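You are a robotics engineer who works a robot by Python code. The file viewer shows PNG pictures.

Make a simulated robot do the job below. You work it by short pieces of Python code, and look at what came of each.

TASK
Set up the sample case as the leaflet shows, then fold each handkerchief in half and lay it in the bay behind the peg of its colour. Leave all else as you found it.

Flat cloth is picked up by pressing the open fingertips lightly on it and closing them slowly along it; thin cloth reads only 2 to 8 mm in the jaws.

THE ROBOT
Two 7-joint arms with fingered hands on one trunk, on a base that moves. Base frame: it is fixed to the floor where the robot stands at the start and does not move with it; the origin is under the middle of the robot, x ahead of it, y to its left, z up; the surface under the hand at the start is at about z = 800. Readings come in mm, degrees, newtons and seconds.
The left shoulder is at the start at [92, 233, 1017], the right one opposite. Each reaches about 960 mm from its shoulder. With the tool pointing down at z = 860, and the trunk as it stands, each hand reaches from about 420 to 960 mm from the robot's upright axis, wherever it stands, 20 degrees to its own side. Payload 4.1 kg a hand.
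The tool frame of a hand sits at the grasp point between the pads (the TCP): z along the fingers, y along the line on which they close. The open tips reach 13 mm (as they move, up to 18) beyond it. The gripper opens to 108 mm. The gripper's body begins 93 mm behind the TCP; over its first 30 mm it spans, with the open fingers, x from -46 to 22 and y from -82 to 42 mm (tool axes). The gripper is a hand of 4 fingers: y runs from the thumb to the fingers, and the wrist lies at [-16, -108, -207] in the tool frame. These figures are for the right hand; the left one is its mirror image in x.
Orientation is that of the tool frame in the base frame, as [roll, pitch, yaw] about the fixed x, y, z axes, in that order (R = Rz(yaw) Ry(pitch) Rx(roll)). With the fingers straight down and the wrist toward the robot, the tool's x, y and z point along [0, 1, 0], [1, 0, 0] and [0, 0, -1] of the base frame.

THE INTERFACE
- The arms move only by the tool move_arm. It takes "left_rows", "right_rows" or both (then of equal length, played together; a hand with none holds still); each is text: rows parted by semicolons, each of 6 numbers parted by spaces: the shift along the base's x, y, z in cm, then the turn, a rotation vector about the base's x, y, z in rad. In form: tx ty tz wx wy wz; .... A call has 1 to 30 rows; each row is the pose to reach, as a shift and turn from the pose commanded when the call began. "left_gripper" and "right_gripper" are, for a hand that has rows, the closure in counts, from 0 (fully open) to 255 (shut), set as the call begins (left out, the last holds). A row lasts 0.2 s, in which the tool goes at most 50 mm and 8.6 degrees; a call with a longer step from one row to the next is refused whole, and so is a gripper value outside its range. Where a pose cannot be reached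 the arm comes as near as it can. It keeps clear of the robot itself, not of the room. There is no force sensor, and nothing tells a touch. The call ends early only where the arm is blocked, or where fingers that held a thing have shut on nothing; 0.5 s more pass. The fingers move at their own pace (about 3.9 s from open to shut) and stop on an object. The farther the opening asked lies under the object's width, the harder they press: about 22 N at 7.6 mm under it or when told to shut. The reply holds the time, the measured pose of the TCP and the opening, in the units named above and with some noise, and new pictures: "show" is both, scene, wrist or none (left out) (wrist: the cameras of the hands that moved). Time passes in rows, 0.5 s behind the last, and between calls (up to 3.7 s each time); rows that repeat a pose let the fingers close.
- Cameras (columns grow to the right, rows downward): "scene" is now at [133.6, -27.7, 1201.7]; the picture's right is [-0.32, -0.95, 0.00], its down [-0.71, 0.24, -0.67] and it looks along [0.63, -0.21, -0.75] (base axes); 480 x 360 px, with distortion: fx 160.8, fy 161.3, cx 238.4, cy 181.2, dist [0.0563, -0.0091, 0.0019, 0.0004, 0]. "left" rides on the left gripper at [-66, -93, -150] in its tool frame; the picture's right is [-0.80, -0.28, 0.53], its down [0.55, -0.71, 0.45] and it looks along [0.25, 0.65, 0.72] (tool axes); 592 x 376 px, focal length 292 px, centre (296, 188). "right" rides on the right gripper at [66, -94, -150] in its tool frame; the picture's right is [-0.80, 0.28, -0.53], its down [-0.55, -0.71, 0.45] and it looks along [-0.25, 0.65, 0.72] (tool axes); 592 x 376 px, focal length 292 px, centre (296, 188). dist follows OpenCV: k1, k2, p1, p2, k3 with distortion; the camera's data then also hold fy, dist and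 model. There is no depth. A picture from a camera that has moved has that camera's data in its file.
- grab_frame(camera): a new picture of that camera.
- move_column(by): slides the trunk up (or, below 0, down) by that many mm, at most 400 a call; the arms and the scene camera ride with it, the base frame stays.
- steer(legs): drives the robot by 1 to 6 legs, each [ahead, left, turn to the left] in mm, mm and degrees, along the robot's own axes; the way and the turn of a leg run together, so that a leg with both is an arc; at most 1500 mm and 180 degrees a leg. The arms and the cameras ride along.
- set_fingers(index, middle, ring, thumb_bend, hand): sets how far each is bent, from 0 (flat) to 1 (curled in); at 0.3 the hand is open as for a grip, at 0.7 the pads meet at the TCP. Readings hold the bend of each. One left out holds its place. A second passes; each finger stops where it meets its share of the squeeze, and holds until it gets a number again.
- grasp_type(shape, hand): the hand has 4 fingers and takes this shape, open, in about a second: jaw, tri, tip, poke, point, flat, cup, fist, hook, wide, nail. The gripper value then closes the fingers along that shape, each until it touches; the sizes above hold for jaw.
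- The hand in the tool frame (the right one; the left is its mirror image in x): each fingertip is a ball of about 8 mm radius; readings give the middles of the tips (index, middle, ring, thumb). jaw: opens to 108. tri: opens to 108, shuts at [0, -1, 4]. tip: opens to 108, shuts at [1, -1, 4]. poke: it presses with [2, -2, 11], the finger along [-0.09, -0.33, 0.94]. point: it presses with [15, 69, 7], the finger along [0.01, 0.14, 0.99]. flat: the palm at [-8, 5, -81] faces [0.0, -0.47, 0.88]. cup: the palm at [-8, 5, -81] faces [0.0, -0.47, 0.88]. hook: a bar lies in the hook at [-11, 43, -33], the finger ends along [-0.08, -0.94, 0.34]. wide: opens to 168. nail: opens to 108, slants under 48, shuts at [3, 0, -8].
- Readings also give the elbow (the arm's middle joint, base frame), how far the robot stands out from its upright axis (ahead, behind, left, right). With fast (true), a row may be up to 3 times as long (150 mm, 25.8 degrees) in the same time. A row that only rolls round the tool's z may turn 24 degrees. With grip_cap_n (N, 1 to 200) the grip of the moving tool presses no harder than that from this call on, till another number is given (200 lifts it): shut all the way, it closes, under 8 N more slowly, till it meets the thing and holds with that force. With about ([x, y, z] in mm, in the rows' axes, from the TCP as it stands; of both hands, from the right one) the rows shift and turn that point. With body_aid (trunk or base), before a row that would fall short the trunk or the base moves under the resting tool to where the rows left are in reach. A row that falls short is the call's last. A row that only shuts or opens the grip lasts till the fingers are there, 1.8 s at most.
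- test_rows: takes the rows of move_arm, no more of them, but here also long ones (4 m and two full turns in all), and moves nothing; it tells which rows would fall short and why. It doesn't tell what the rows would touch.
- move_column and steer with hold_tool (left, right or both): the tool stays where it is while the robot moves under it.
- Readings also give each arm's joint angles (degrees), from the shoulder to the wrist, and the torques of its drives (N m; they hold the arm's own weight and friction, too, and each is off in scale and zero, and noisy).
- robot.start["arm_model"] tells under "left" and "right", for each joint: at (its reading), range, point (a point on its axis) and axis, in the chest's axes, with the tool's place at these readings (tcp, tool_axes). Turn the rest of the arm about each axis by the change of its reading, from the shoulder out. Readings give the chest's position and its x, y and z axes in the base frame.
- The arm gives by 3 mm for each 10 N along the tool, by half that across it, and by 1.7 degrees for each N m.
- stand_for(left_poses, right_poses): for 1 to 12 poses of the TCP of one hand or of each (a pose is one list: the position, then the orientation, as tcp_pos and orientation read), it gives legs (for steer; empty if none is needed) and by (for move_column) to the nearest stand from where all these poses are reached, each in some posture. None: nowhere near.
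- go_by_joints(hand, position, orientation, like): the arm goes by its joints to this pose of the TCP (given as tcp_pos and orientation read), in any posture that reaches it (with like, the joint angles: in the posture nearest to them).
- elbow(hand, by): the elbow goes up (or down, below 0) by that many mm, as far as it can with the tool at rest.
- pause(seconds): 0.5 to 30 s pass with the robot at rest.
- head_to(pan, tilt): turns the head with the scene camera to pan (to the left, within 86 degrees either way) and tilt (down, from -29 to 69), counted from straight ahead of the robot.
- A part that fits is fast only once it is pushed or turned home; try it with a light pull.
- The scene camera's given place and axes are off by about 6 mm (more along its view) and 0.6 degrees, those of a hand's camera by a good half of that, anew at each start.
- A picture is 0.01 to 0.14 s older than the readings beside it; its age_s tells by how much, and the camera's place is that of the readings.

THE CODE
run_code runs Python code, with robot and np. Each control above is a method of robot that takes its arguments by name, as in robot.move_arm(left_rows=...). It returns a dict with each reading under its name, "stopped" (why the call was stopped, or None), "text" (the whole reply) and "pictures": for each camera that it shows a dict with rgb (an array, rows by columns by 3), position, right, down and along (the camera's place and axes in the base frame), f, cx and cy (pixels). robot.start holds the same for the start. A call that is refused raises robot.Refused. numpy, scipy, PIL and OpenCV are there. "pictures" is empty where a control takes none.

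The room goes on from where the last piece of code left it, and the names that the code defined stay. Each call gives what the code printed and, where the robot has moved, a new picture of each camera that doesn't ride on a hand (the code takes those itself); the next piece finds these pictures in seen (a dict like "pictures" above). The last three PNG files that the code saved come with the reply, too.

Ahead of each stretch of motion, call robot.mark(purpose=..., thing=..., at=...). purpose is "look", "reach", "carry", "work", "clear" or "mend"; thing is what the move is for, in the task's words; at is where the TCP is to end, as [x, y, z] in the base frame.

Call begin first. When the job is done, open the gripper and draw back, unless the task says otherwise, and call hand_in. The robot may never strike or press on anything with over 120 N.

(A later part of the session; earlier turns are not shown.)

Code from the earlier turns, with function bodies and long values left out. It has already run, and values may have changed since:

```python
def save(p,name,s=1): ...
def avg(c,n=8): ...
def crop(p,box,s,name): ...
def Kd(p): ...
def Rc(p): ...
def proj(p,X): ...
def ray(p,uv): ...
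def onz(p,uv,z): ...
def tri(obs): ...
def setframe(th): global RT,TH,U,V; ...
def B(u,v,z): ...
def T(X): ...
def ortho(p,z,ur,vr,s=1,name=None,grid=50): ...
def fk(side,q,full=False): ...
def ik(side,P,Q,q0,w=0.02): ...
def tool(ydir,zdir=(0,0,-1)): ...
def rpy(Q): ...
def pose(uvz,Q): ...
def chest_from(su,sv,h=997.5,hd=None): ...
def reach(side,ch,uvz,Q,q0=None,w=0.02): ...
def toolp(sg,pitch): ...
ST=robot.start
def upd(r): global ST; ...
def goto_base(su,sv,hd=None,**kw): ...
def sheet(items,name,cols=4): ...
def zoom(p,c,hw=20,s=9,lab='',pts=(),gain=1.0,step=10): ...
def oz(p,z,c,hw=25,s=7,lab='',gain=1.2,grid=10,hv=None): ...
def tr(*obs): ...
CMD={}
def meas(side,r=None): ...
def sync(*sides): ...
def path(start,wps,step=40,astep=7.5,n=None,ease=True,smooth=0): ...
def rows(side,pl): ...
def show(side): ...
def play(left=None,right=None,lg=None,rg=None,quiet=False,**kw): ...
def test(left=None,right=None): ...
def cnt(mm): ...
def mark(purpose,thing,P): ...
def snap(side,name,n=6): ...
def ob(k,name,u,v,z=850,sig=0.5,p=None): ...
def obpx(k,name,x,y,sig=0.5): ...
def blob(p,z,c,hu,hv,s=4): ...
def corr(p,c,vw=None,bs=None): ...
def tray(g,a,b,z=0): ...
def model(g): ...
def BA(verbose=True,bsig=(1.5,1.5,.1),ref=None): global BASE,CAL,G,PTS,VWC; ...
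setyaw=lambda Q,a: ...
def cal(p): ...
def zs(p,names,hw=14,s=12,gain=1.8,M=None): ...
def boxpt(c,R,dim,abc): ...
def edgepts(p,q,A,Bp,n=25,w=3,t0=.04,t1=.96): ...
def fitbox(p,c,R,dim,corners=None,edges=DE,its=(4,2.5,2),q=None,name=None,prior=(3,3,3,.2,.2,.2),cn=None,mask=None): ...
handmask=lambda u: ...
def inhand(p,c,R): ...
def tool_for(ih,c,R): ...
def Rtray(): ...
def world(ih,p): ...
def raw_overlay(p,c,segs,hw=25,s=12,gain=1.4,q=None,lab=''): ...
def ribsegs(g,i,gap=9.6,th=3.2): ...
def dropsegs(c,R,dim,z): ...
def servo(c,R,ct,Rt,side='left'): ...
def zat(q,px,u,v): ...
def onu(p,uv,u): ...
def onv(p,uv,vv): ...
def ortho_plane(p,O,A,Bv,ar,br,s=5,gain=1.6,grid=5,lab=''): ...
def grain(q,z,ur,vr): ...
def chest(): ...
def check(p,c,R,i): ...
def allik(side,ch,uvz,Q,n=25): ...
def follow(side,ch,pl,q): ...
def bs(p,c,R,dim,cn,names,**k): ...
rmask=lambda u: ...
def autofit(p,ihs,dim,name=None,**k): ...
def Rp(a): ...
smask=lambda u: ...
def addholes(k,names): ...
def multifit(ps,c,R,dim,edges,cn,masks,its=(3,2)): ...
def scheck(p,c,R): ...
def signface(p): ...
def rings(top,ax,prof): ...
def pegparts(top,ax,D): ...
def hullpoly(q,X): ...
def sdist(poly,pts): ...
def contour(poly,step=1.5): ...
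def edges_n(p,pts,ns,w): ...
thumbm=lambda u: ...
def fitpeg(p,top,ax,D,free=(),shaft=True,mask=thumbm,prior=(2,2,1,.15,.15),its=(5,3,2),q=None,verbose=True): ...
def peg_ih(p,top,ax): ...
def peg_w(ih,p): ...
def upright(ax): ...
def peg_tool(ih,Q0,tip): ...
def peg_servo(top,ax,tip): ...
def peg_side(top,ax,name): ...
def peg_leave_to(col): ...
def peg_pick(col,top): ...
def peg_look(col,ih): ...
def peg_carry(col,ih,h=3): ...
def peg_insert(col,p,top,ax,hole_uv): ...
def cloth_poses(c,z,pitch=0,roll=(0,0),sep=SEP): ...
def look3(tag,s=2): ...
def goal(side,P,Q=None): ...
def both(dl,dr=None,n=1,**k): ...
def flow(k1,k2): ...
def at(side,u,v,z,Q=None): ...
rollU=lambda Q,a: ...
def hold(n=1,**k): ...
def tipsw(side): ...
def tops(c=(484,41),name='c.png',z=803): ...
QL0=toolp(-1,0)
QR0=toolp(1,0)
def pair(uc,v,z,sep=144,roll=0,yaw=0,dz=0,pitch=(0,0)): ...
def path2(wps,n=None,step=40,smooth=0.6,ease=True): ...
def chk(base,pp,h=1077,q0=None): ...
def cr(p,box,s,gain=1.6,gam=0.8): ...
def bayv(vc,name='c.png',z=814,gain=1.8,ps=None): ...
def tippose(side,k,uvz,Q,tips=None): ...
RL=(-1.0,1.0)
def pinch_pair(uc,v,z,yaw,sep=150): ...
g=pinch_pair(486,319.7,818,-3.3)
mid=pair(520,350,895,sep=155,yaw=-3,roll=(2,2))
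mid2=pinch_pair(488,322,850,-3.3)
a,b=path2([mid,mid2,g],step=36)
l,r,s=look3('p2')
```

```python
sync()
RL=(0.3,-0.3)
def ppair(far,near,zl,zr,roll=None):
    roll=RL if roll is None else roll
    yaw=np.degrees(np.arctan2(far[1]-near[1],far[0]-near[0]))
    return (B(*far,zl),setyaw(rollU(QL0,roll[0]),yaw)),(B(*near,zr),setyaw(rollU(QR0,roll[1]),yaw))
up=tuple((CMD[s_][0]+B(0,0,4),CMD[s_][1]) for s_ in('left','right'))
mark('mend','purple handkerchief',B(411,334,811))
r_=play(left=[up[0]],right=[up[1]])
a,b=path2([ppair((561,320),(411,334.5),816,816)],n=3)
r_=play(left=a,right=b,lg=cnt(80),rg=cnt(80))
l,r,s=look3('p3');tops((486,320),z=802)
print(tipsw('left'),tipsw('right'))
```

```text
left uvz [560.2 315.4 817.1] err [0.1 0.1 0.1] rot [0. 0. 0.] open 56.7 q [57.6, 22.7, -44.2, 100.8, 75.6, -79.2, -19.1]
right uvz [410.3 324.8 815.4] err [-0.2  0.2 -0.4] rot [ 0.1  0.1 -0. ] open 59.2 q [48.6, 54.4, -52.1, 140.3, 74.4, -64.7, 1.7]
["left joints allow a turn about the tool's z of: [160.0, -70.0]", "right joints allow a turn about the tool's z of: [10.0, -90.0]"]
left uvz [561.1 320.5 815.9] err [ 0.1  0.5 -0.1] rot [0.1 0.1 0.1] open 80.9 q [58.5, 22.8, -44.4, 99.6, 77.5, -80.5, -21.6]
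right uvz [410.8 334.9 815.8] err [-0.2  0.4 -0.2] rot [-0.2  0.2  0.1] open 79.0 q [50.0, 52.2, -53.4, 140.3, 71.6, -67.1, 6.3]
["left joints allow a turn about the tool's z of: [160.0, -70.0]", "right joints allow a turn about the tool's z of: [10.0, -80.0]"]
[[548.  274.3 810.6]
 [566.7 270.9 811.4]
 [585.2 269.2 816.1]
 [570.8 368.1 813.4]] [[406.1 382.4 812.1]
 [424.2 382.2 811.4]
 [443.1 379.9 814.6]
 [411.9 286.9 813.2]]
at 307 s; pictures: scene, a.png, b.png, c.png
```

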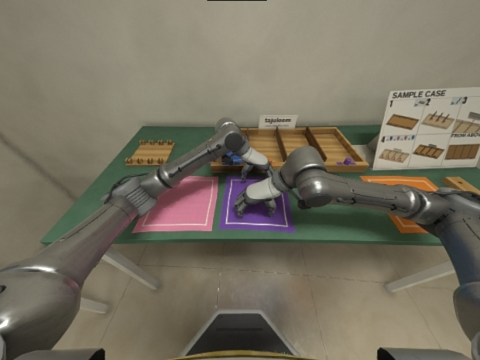

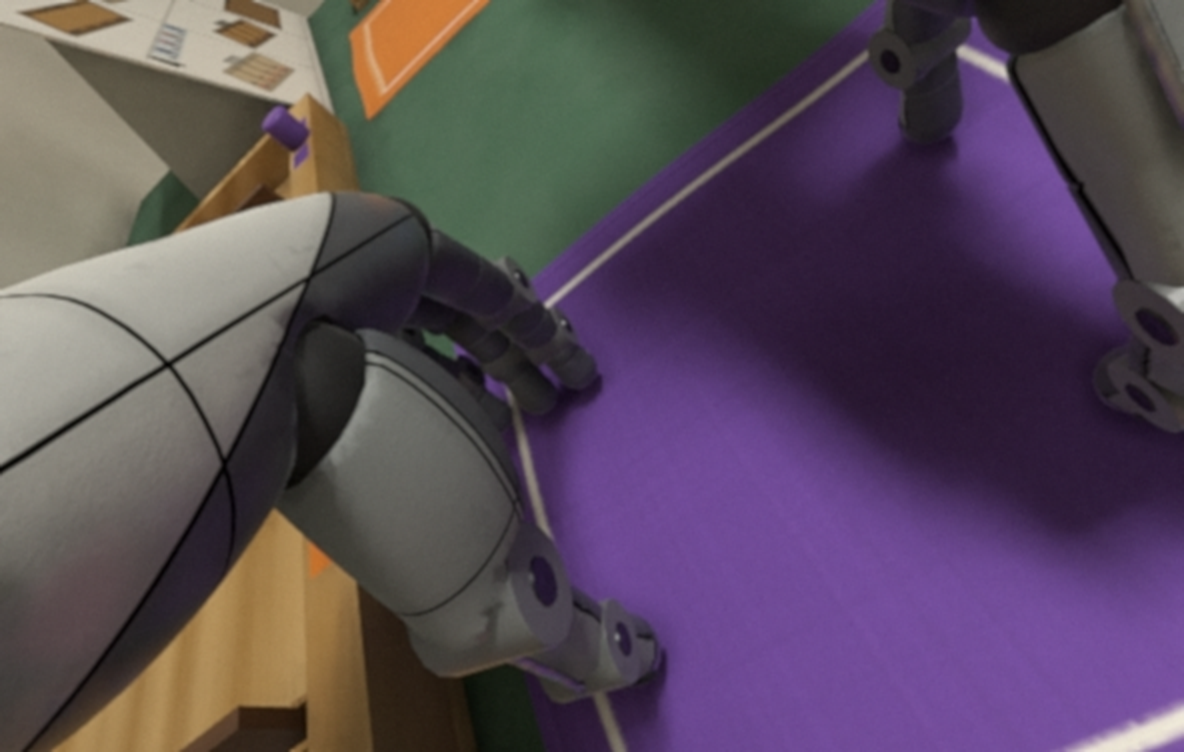

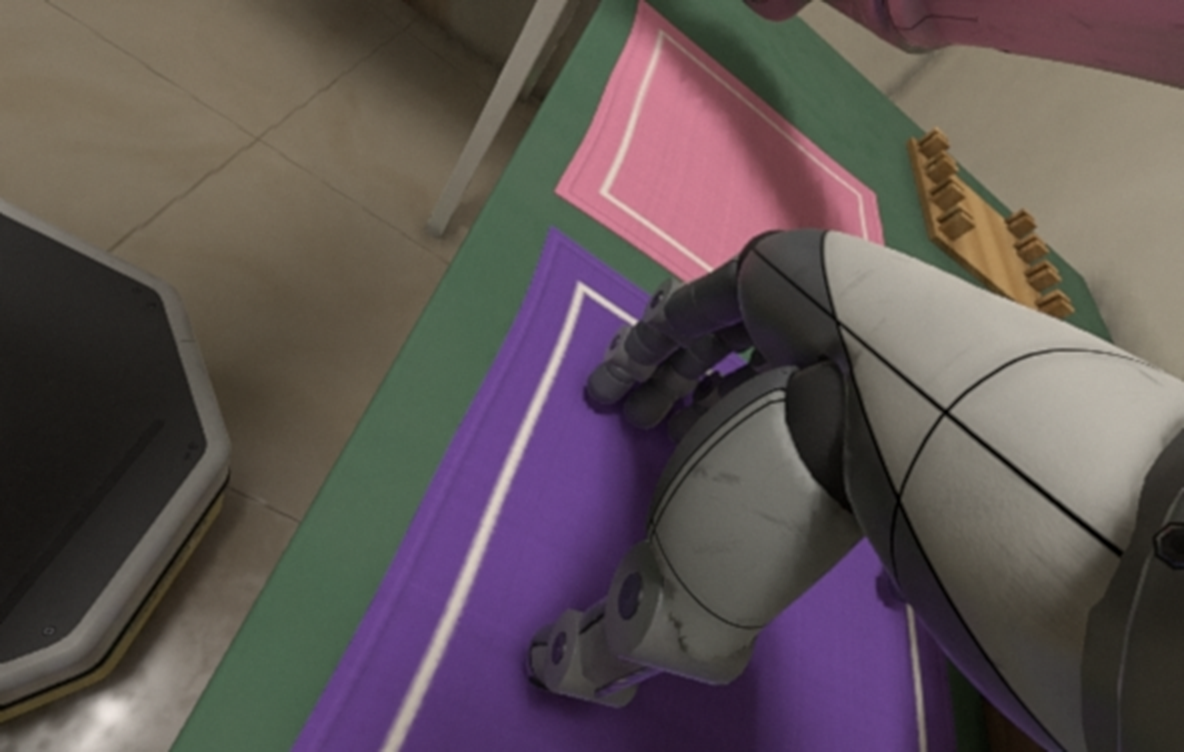

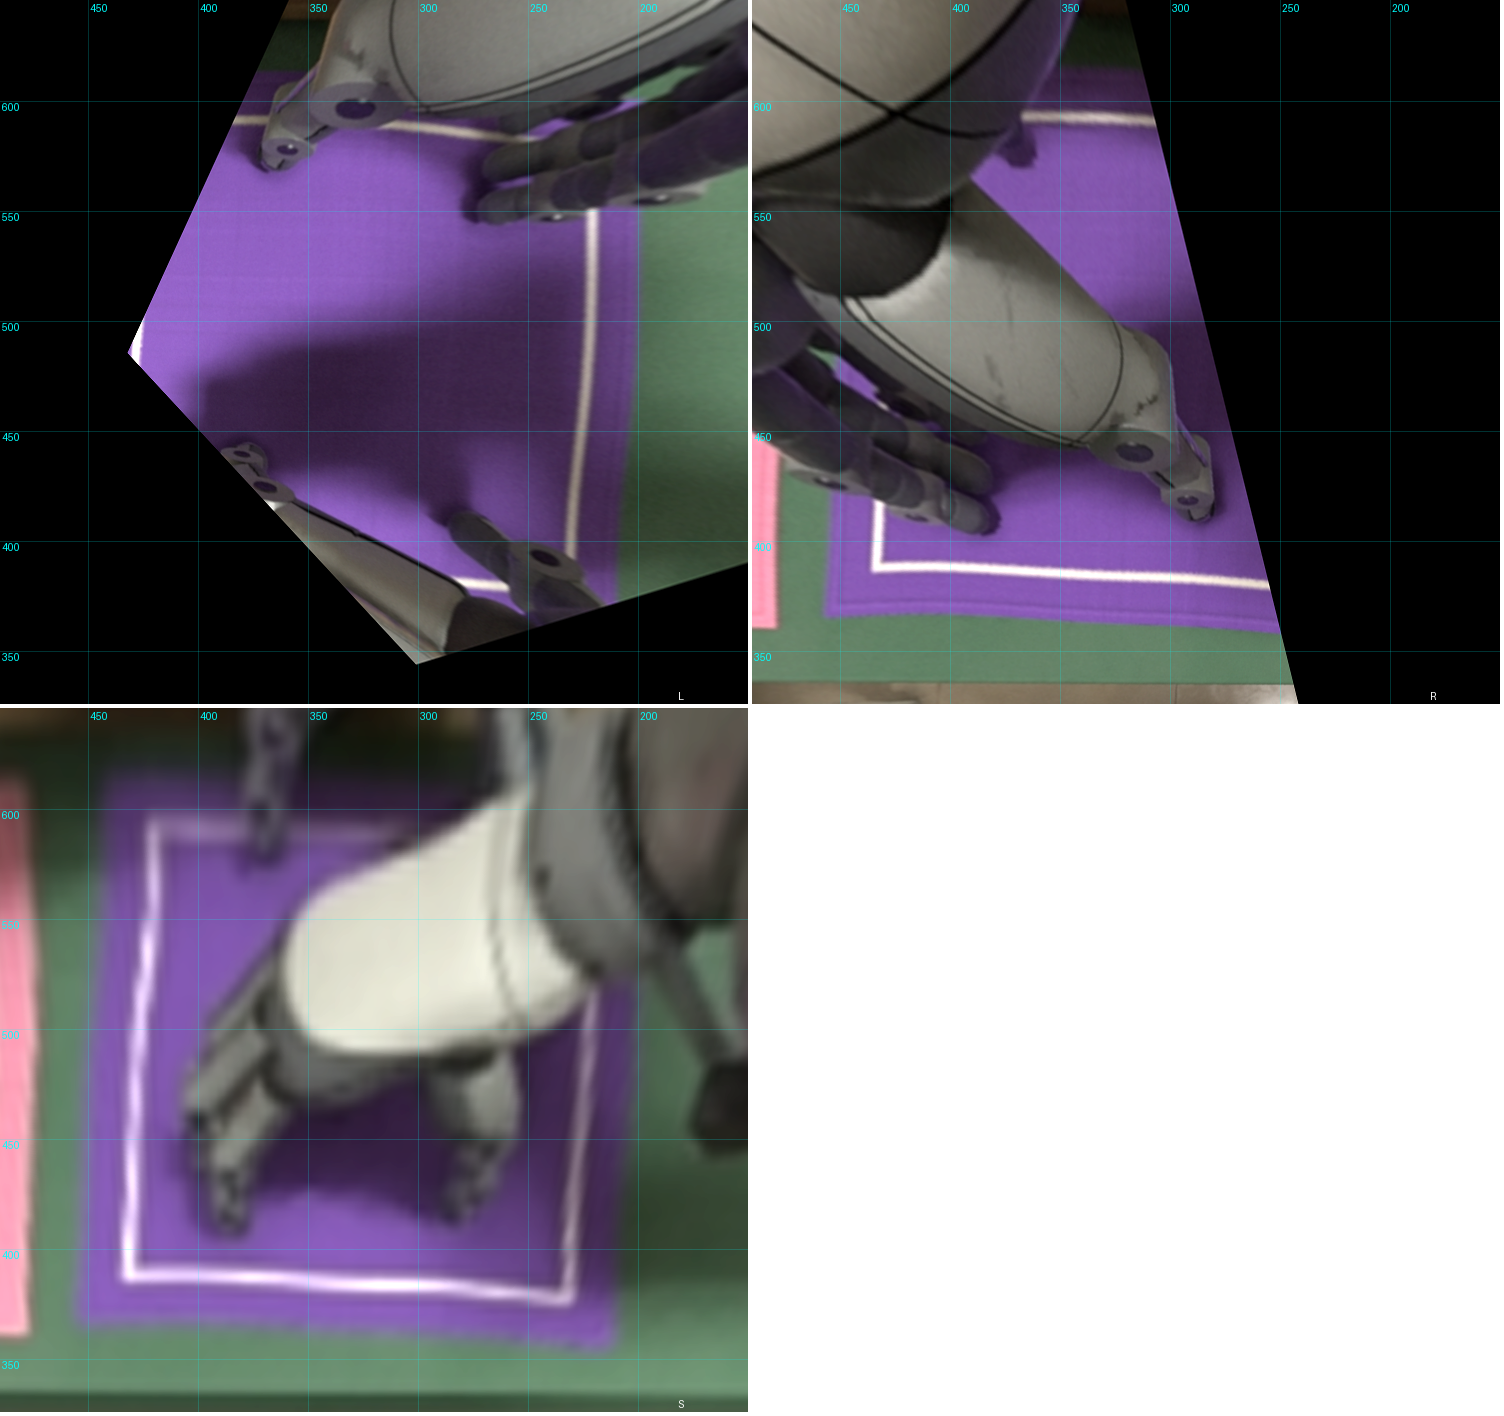

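```python
mark('reach','purple handkerchief',CMD['right'][0]+B(0,-3,-5))
r_=both((0,0,-4.8),(0,-3,-5),n=2)
print(tipsw('left'),tipsw('right'))
r_=hold(12,lg=255,rg=255)
print(tipsw('left'),tipsw('right'),ST['time_s'])
l,r,s=look3('p4');tops((486,320),z=802)
```

```text
left uvz [560.9 320.1 813. ] err [-0.1  0.1  1.8] rot [-0.1  0.1  0.1] open 80.9 q [58.2, 22.7, -44.5, 99.5, 77.3, -80.2, -21.9]
right uvz [410.3 332.7 813.1] err [-0.7  1.2  2.1] rot [0.1 0.1 0.1] open 79.4 q [49.3, 52.6, -53.4, 140.3, 71.2, -66.4, 5.7]
["left joints allow a turn about the tool's z of: [160.0, -70.0]", "right joints allow a turn about the tool's z of: [10.0, -80.0]"]
[[547.7 273.9 807.9]
 [566.4 270.4 808.7]
 [584.9 268.8 813.4]
 [570.6 367.7 810.4]] [[405.7 380.3 809.7]
 [425.2 379.8 808.7]
 [442.6 377.8 812.2]
 [411.4 284.8 810.3]]
STOPPED stopped in row 1 (right hand): the held thing left the tool; the commanded pose is now the measured one
left uvz [560.5 319.4 813.9] err [-0.5 -0.6  2.7] rot [0.  0.1 0. ] open 1.9 q [58.3, 22.7, -44.5, 99.7, 77.3, -80.3, -21.8]
right uvz [411.1 332.1 813.8] err [0.1 0.6 2.8] rot [0.3 0.1 0.2] open 15.5 q [49.3, 52.7, -53.2, 140.3, 71.5, -66.3, 5.5]
["left joints allow a turn about the tool's z of: [160.0, -70.0]", "right joints allow a turn about the tool's z of: [10.0, -80.0]", 'stopped in row 1 (right hand): the held thing left the tool; the commanded pose is now the measured one']
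[[550.7 306.9 811. ]
 [570.9 309.4 810.2]
 [586.4 308.3 815. ]
 [557.3 318.6 812.5]] [[402.8 344.4 808.9]
 [424.5 362.2 809.9]
 [440.3 349.7 813.3]
 [408.9 321.5 810.8]] 312.9
at 313 s; pictures: scene, a.png, b.png, c.png
```

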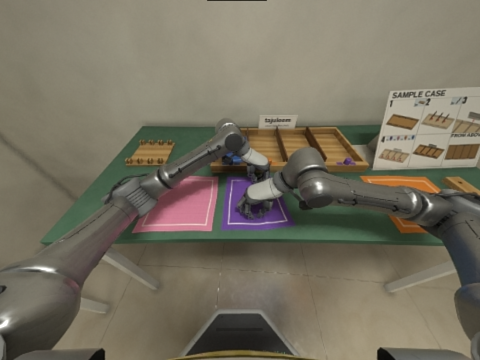

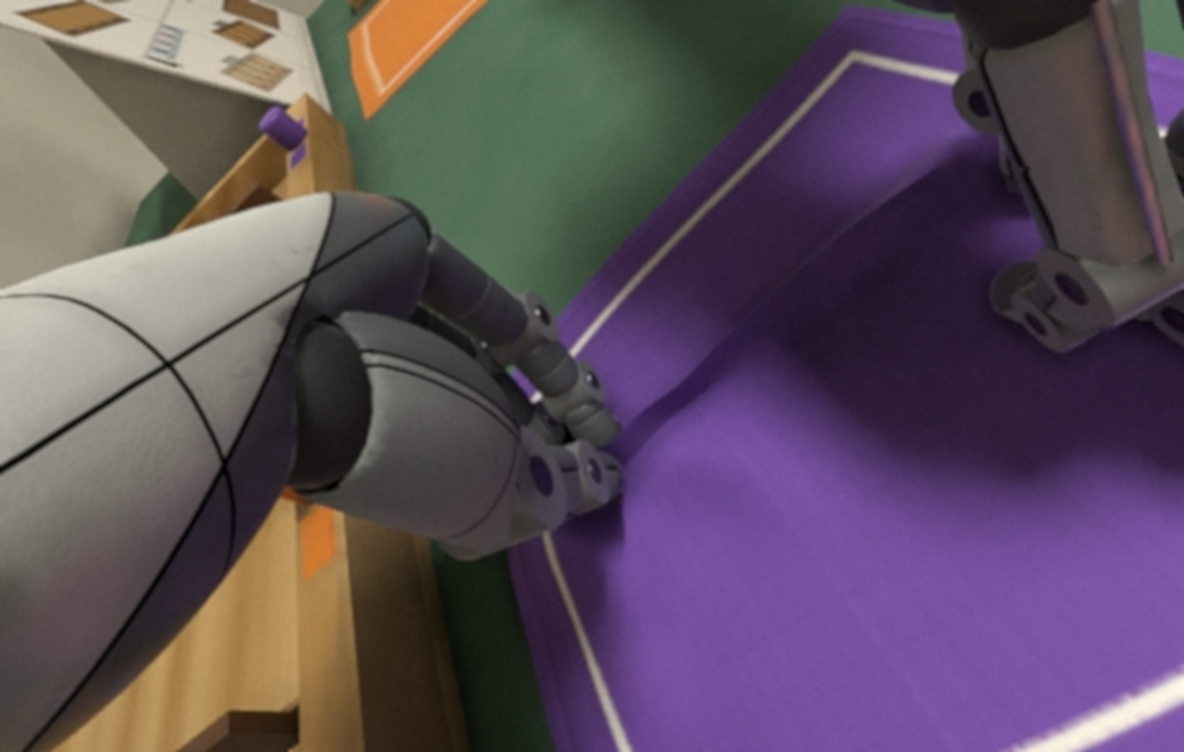

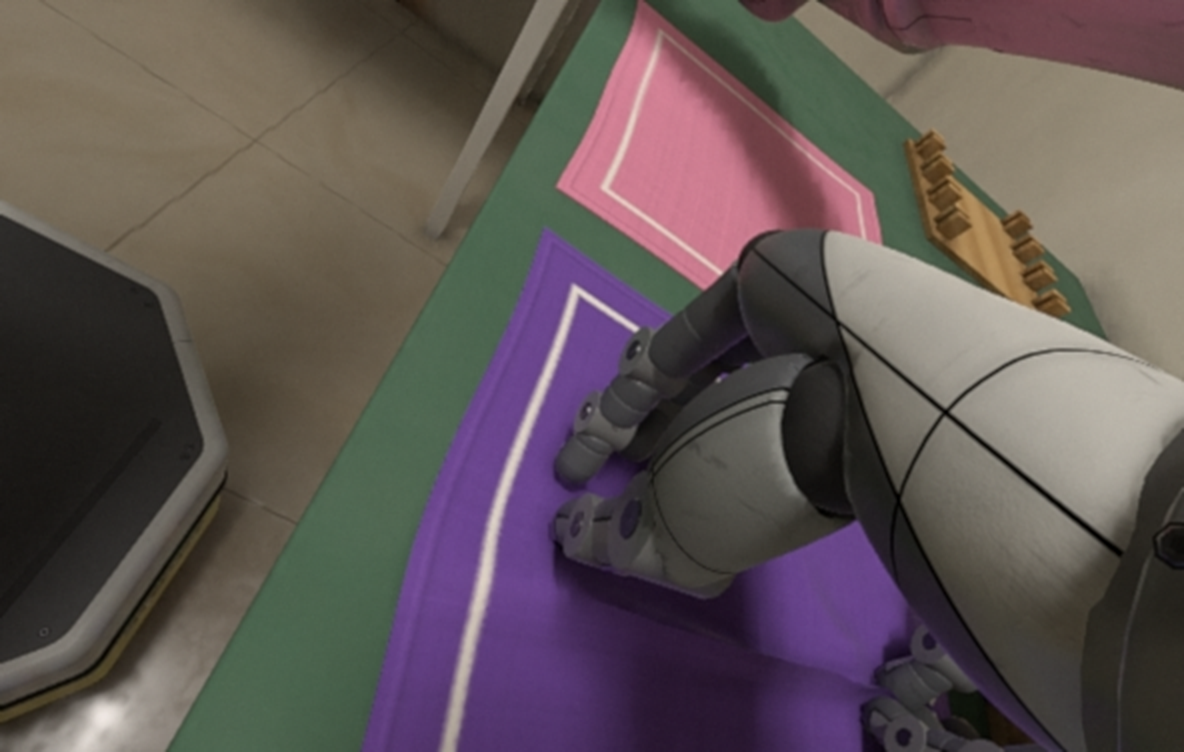

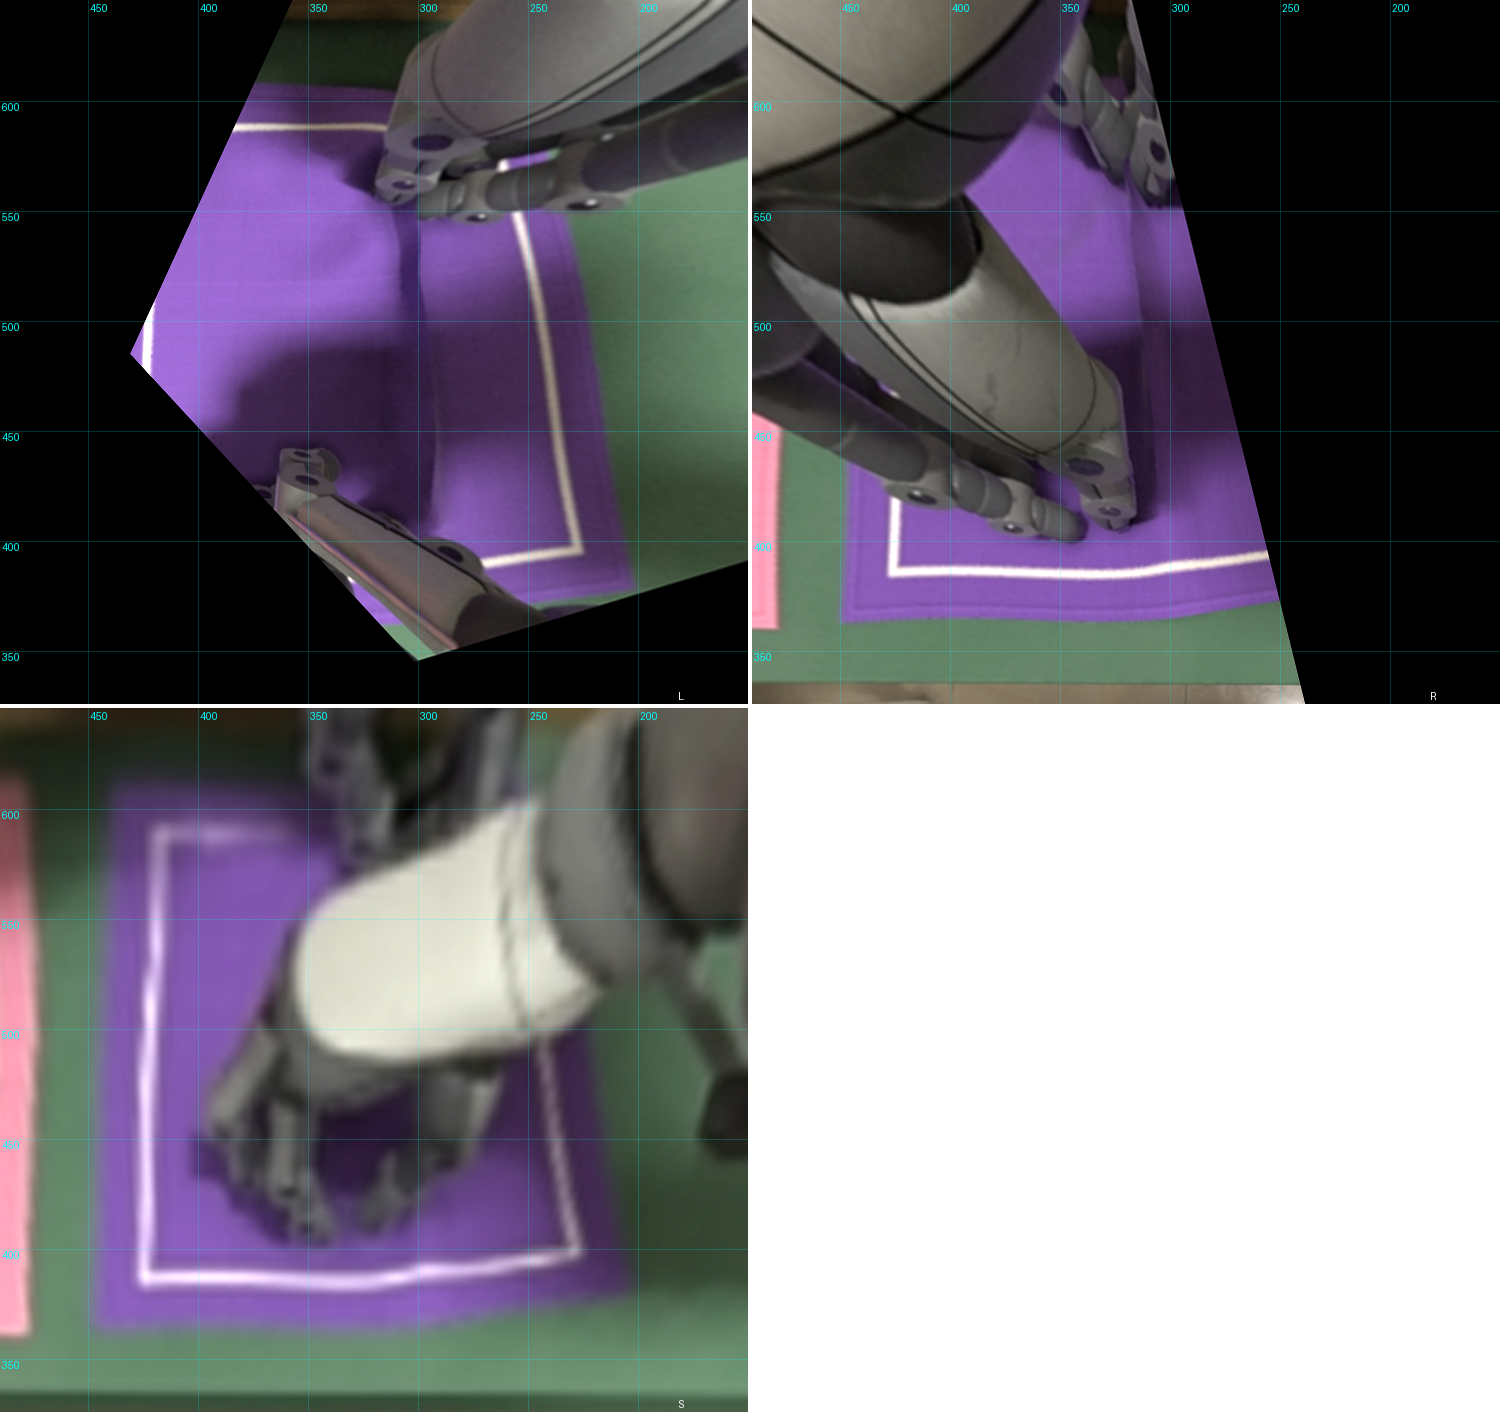

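```python
sync()
mark('mend','purple handkerchief',B(560,295,816))
Pl,Ql=CMD['left'];Pr,Qr=CMD['right']
Qf=setyaw(rollU(QL0,4),0)
a=path(CMD['left'],[(Pl+B(0,0,5),Ql),(B(559,327,823),Qf)],n=10,ease=False)
b=path(CMD['right'],[(Pr+B(0,0,12),Qr),(B(420,300,850),rollU(QR0,-2)),(B(430,225,850),rollU(QR0,-4))],n=10,smooth=.4)
r_=play(left=a,right=b,lg=0,rg=0)
print(tipsw('left'),ST['left_fingertips'],ST['left_opening'])
l,r,s=look3('p5');tops((486,320),z=802)
```

```text
left uvz [559.4 326.8 822.2] err [ 0.4 -0.2 -0.8] rot [-0.2  0.  -0. ] open 104.5 q [59.2, 23.5, -45.6, 102.2, 73.7, -82.1, -13.8]
right uvz [430.5 225.8 848.6] err [ 0.5  0.8 -1.4] rot [-0.1 -0.2 -0. ] open 104.2 q [50.2, 68.3, -44.6, 137.6, 94.2, -66.8, -14.9]
["left joints allow a turn about the tool's z of: [160.0, -140.0]", "right joints allow a turn about the tool's z of: [20.0, -130.0]"]
[[550.5 266.3 814.8]
 [569.6 265.9 814.1]
 [586.6 264.6 818.6]
 [566.5 388.6 824.2]] [[-8.9, 60.9, 3.4], [10.2, 61.3, 4.0], [27.2, 62.3, -0.5], [7.1, -61.8, 2.1]] 104.5
at 316 s; pictures: scene, a.png, b.png, c.png
```

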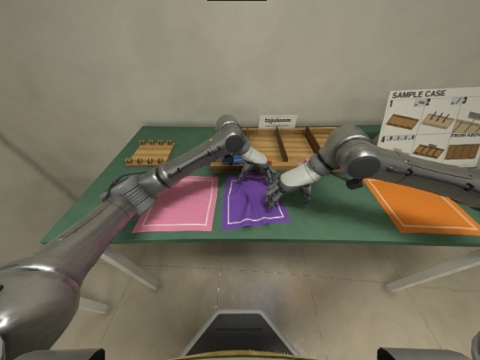

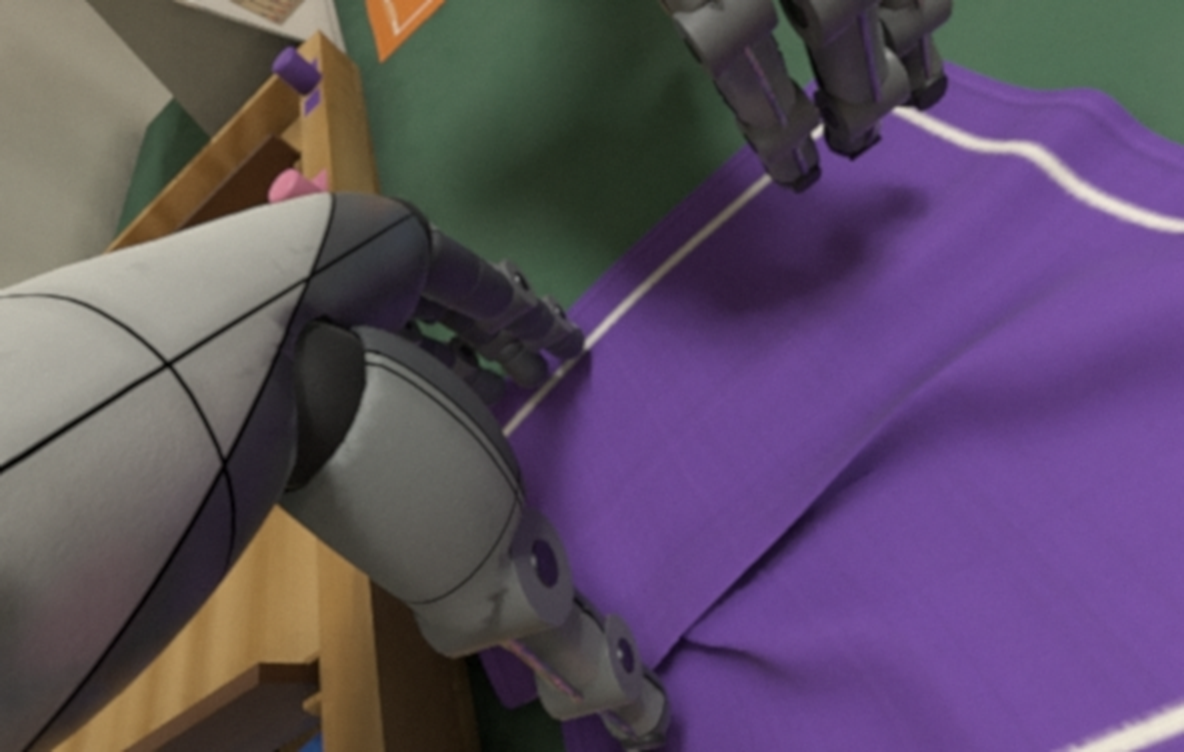

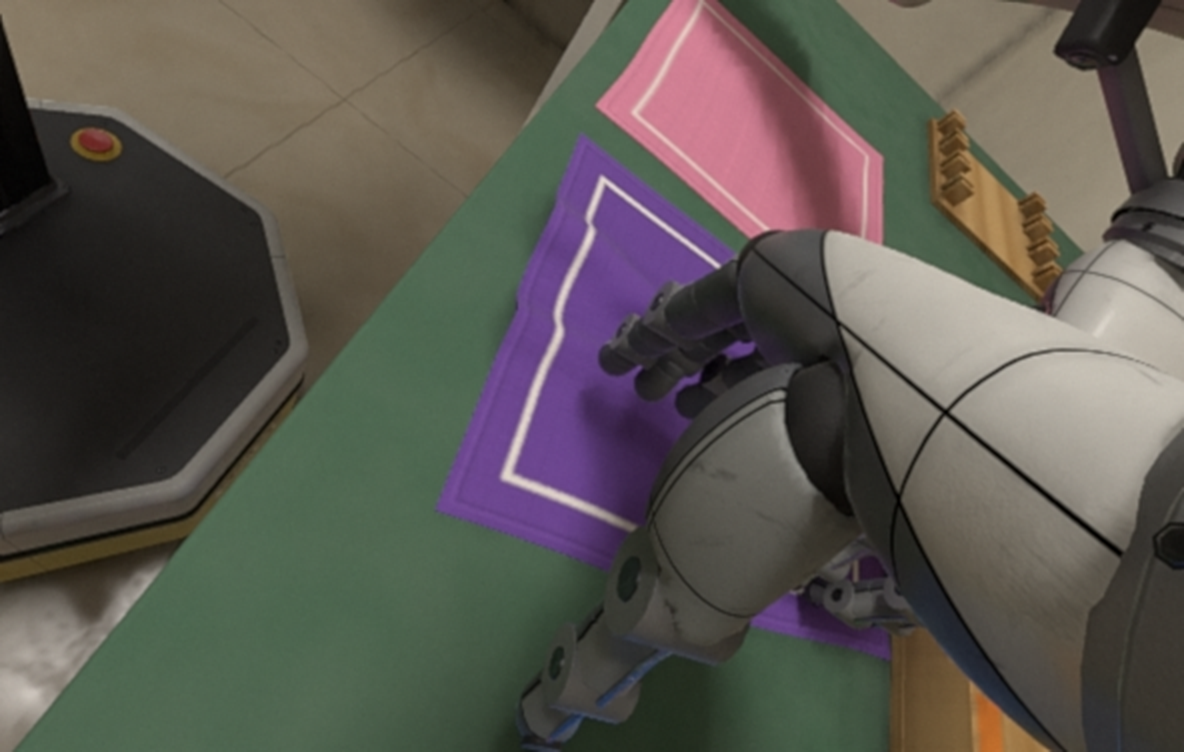

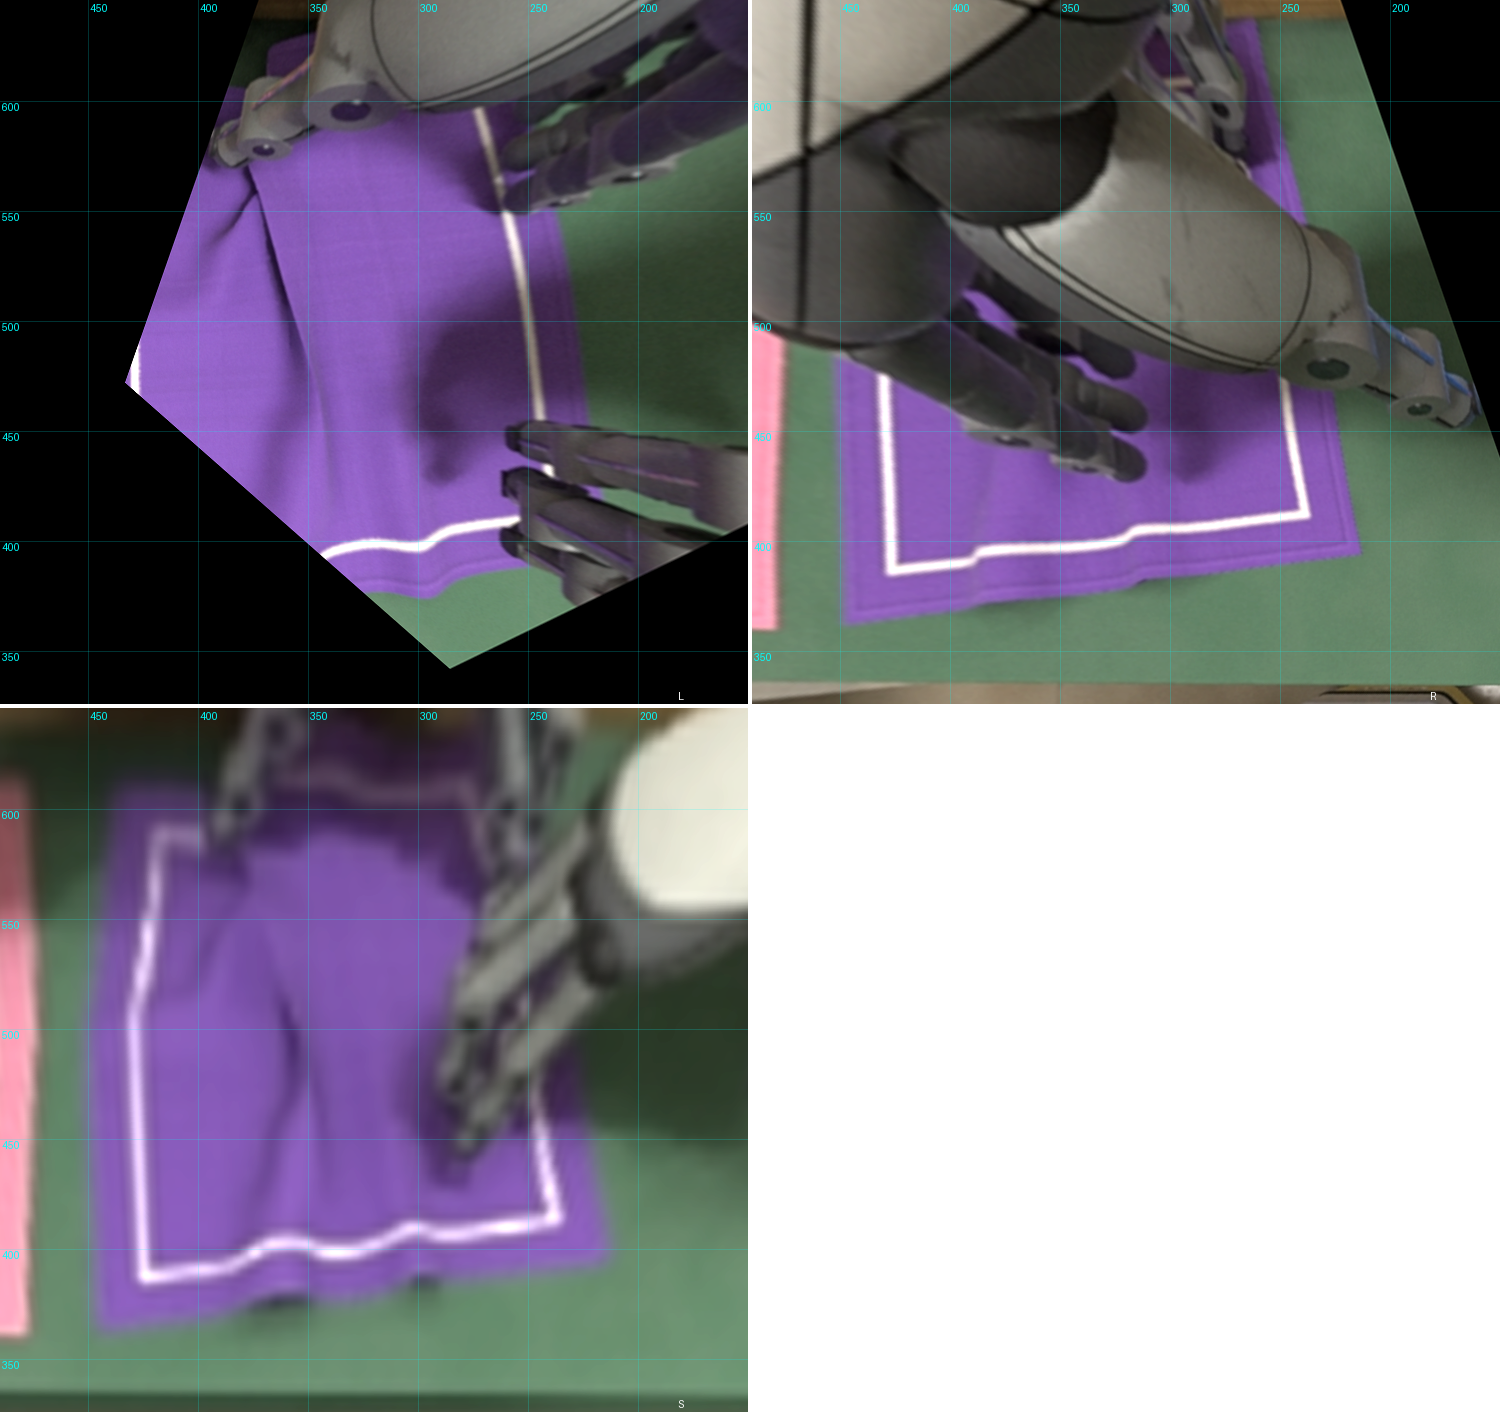

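```python
cr(l,(220,250,420,376),6,gain=1.3).save('a.png')
cr(s,(205,150,305,240),10,gain=1.3).save('b.png')
```

```text
at 316 s; pictures: a.png, b.png
```

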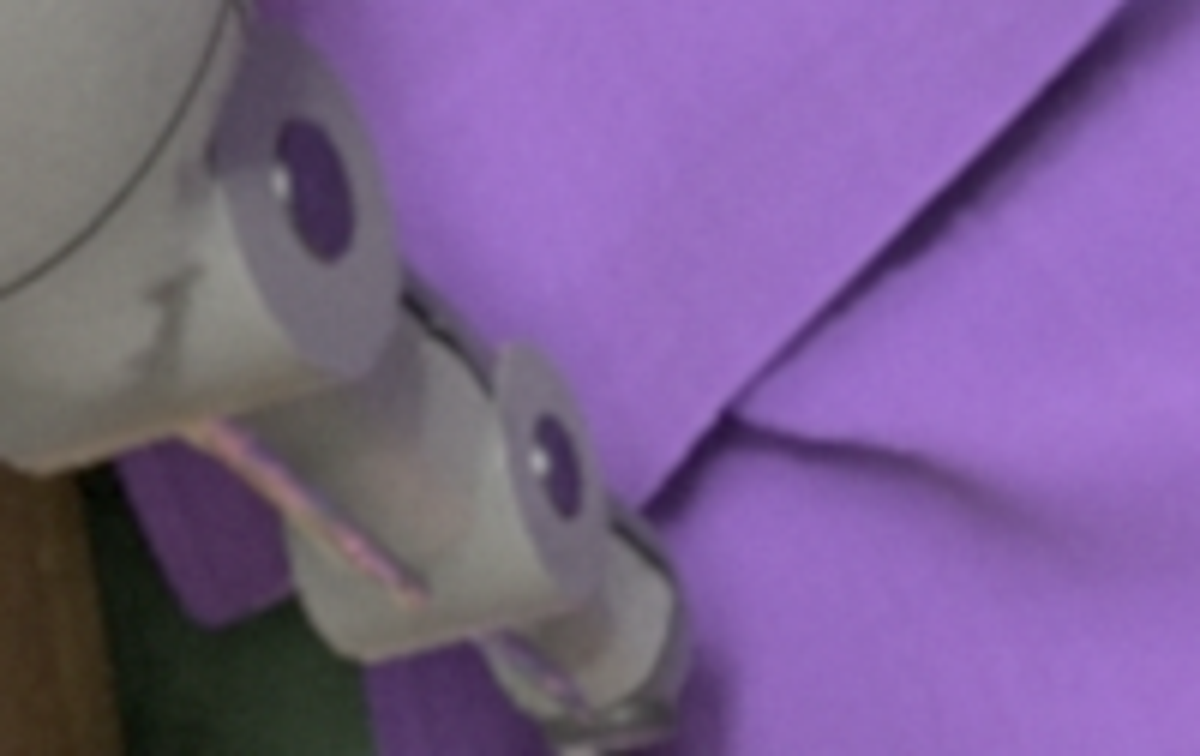

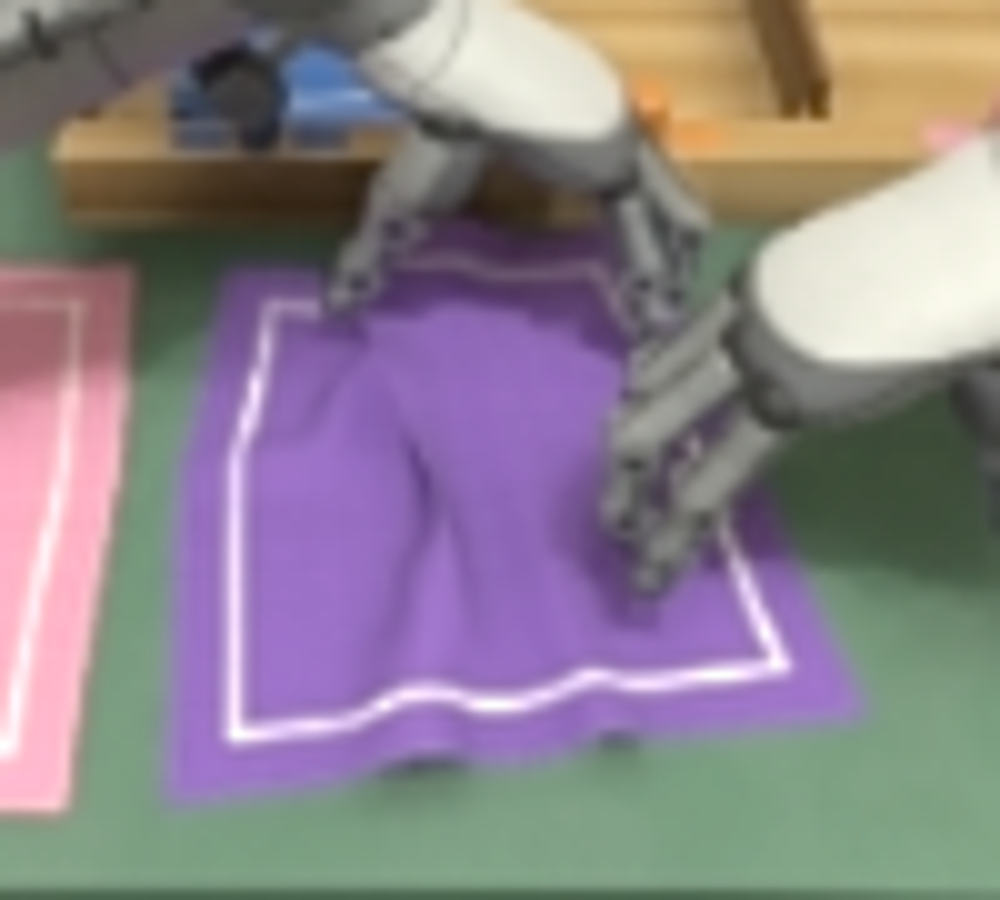

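```python
tp=np.array(ST['left_fingertips'])
Qf=rollU(QL0,4)
w=[tippose('left',0,(550,272,806.8),Qf,tp)]
mark('mend','purple handkerchief',w[-1][0])
r_=play(left=path(CMD['left'],w,n=2),right=path(CMD['right'],[(B(415,200,855),CMD['right'][1])],n=2)); print(tipsw('left'))
w=[tippose('left',0,(533,227,806.8),setyaw(Qf,-10),tp)]
mark('mend','purple handkerchief',w[-1][0])
r_=play(left=path(CMD['left'],w,n=8,ease=False)); print(tipsw('left'))
l,r,s=look3('p6');tops((486,320),z=802)
```

```text
left uvz [559.6 331.7 815.9] err [ 0.7 -0.8  1.5] rot [-0.7 -0.2 -0.1] open 104.5 q [58.2, 24.0, -45.5, 102.5, 73.5, -81.4, -14.7]
right uvz [415.  201.8 853.3] err [ 0.   1.8 -1.7] rot [-0.1 -0.2 -0. ] open 104.2 q [47.7, 73.3, -42.0, 139.9, 97.4, -65.4, -17.6]
["left joints allow a turn about the tool's z of: [160.0, -150.0]", "right joints allow a turn about the tool's z of: [10.0, -190.0]"]
[[550.6 271.1 809. ]
 [568.2 268.3 808.7]
 [586.7 269.4 812.9]
 [566.8 393.5 817.4]]
left uvz [553.2 285.7 815.7] err [0.9 0.7 1.3] rot [-0.5 -0.1  0.3] open 104.5 q [62.3, 18.5, -47.5, 95.8, 77.3, -81.9, -23.0]
["left joints allow a turn about the tool's z of: [150.0, -110.0]"]
[[534.2 227.5 808.6]
 [552.7 219.3 808.2]
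 [569.5 219.8 812.5]
 [570.6 345.4 817.4]]
at 319 s; pictures: scene, a.png, b.png, c.png
```

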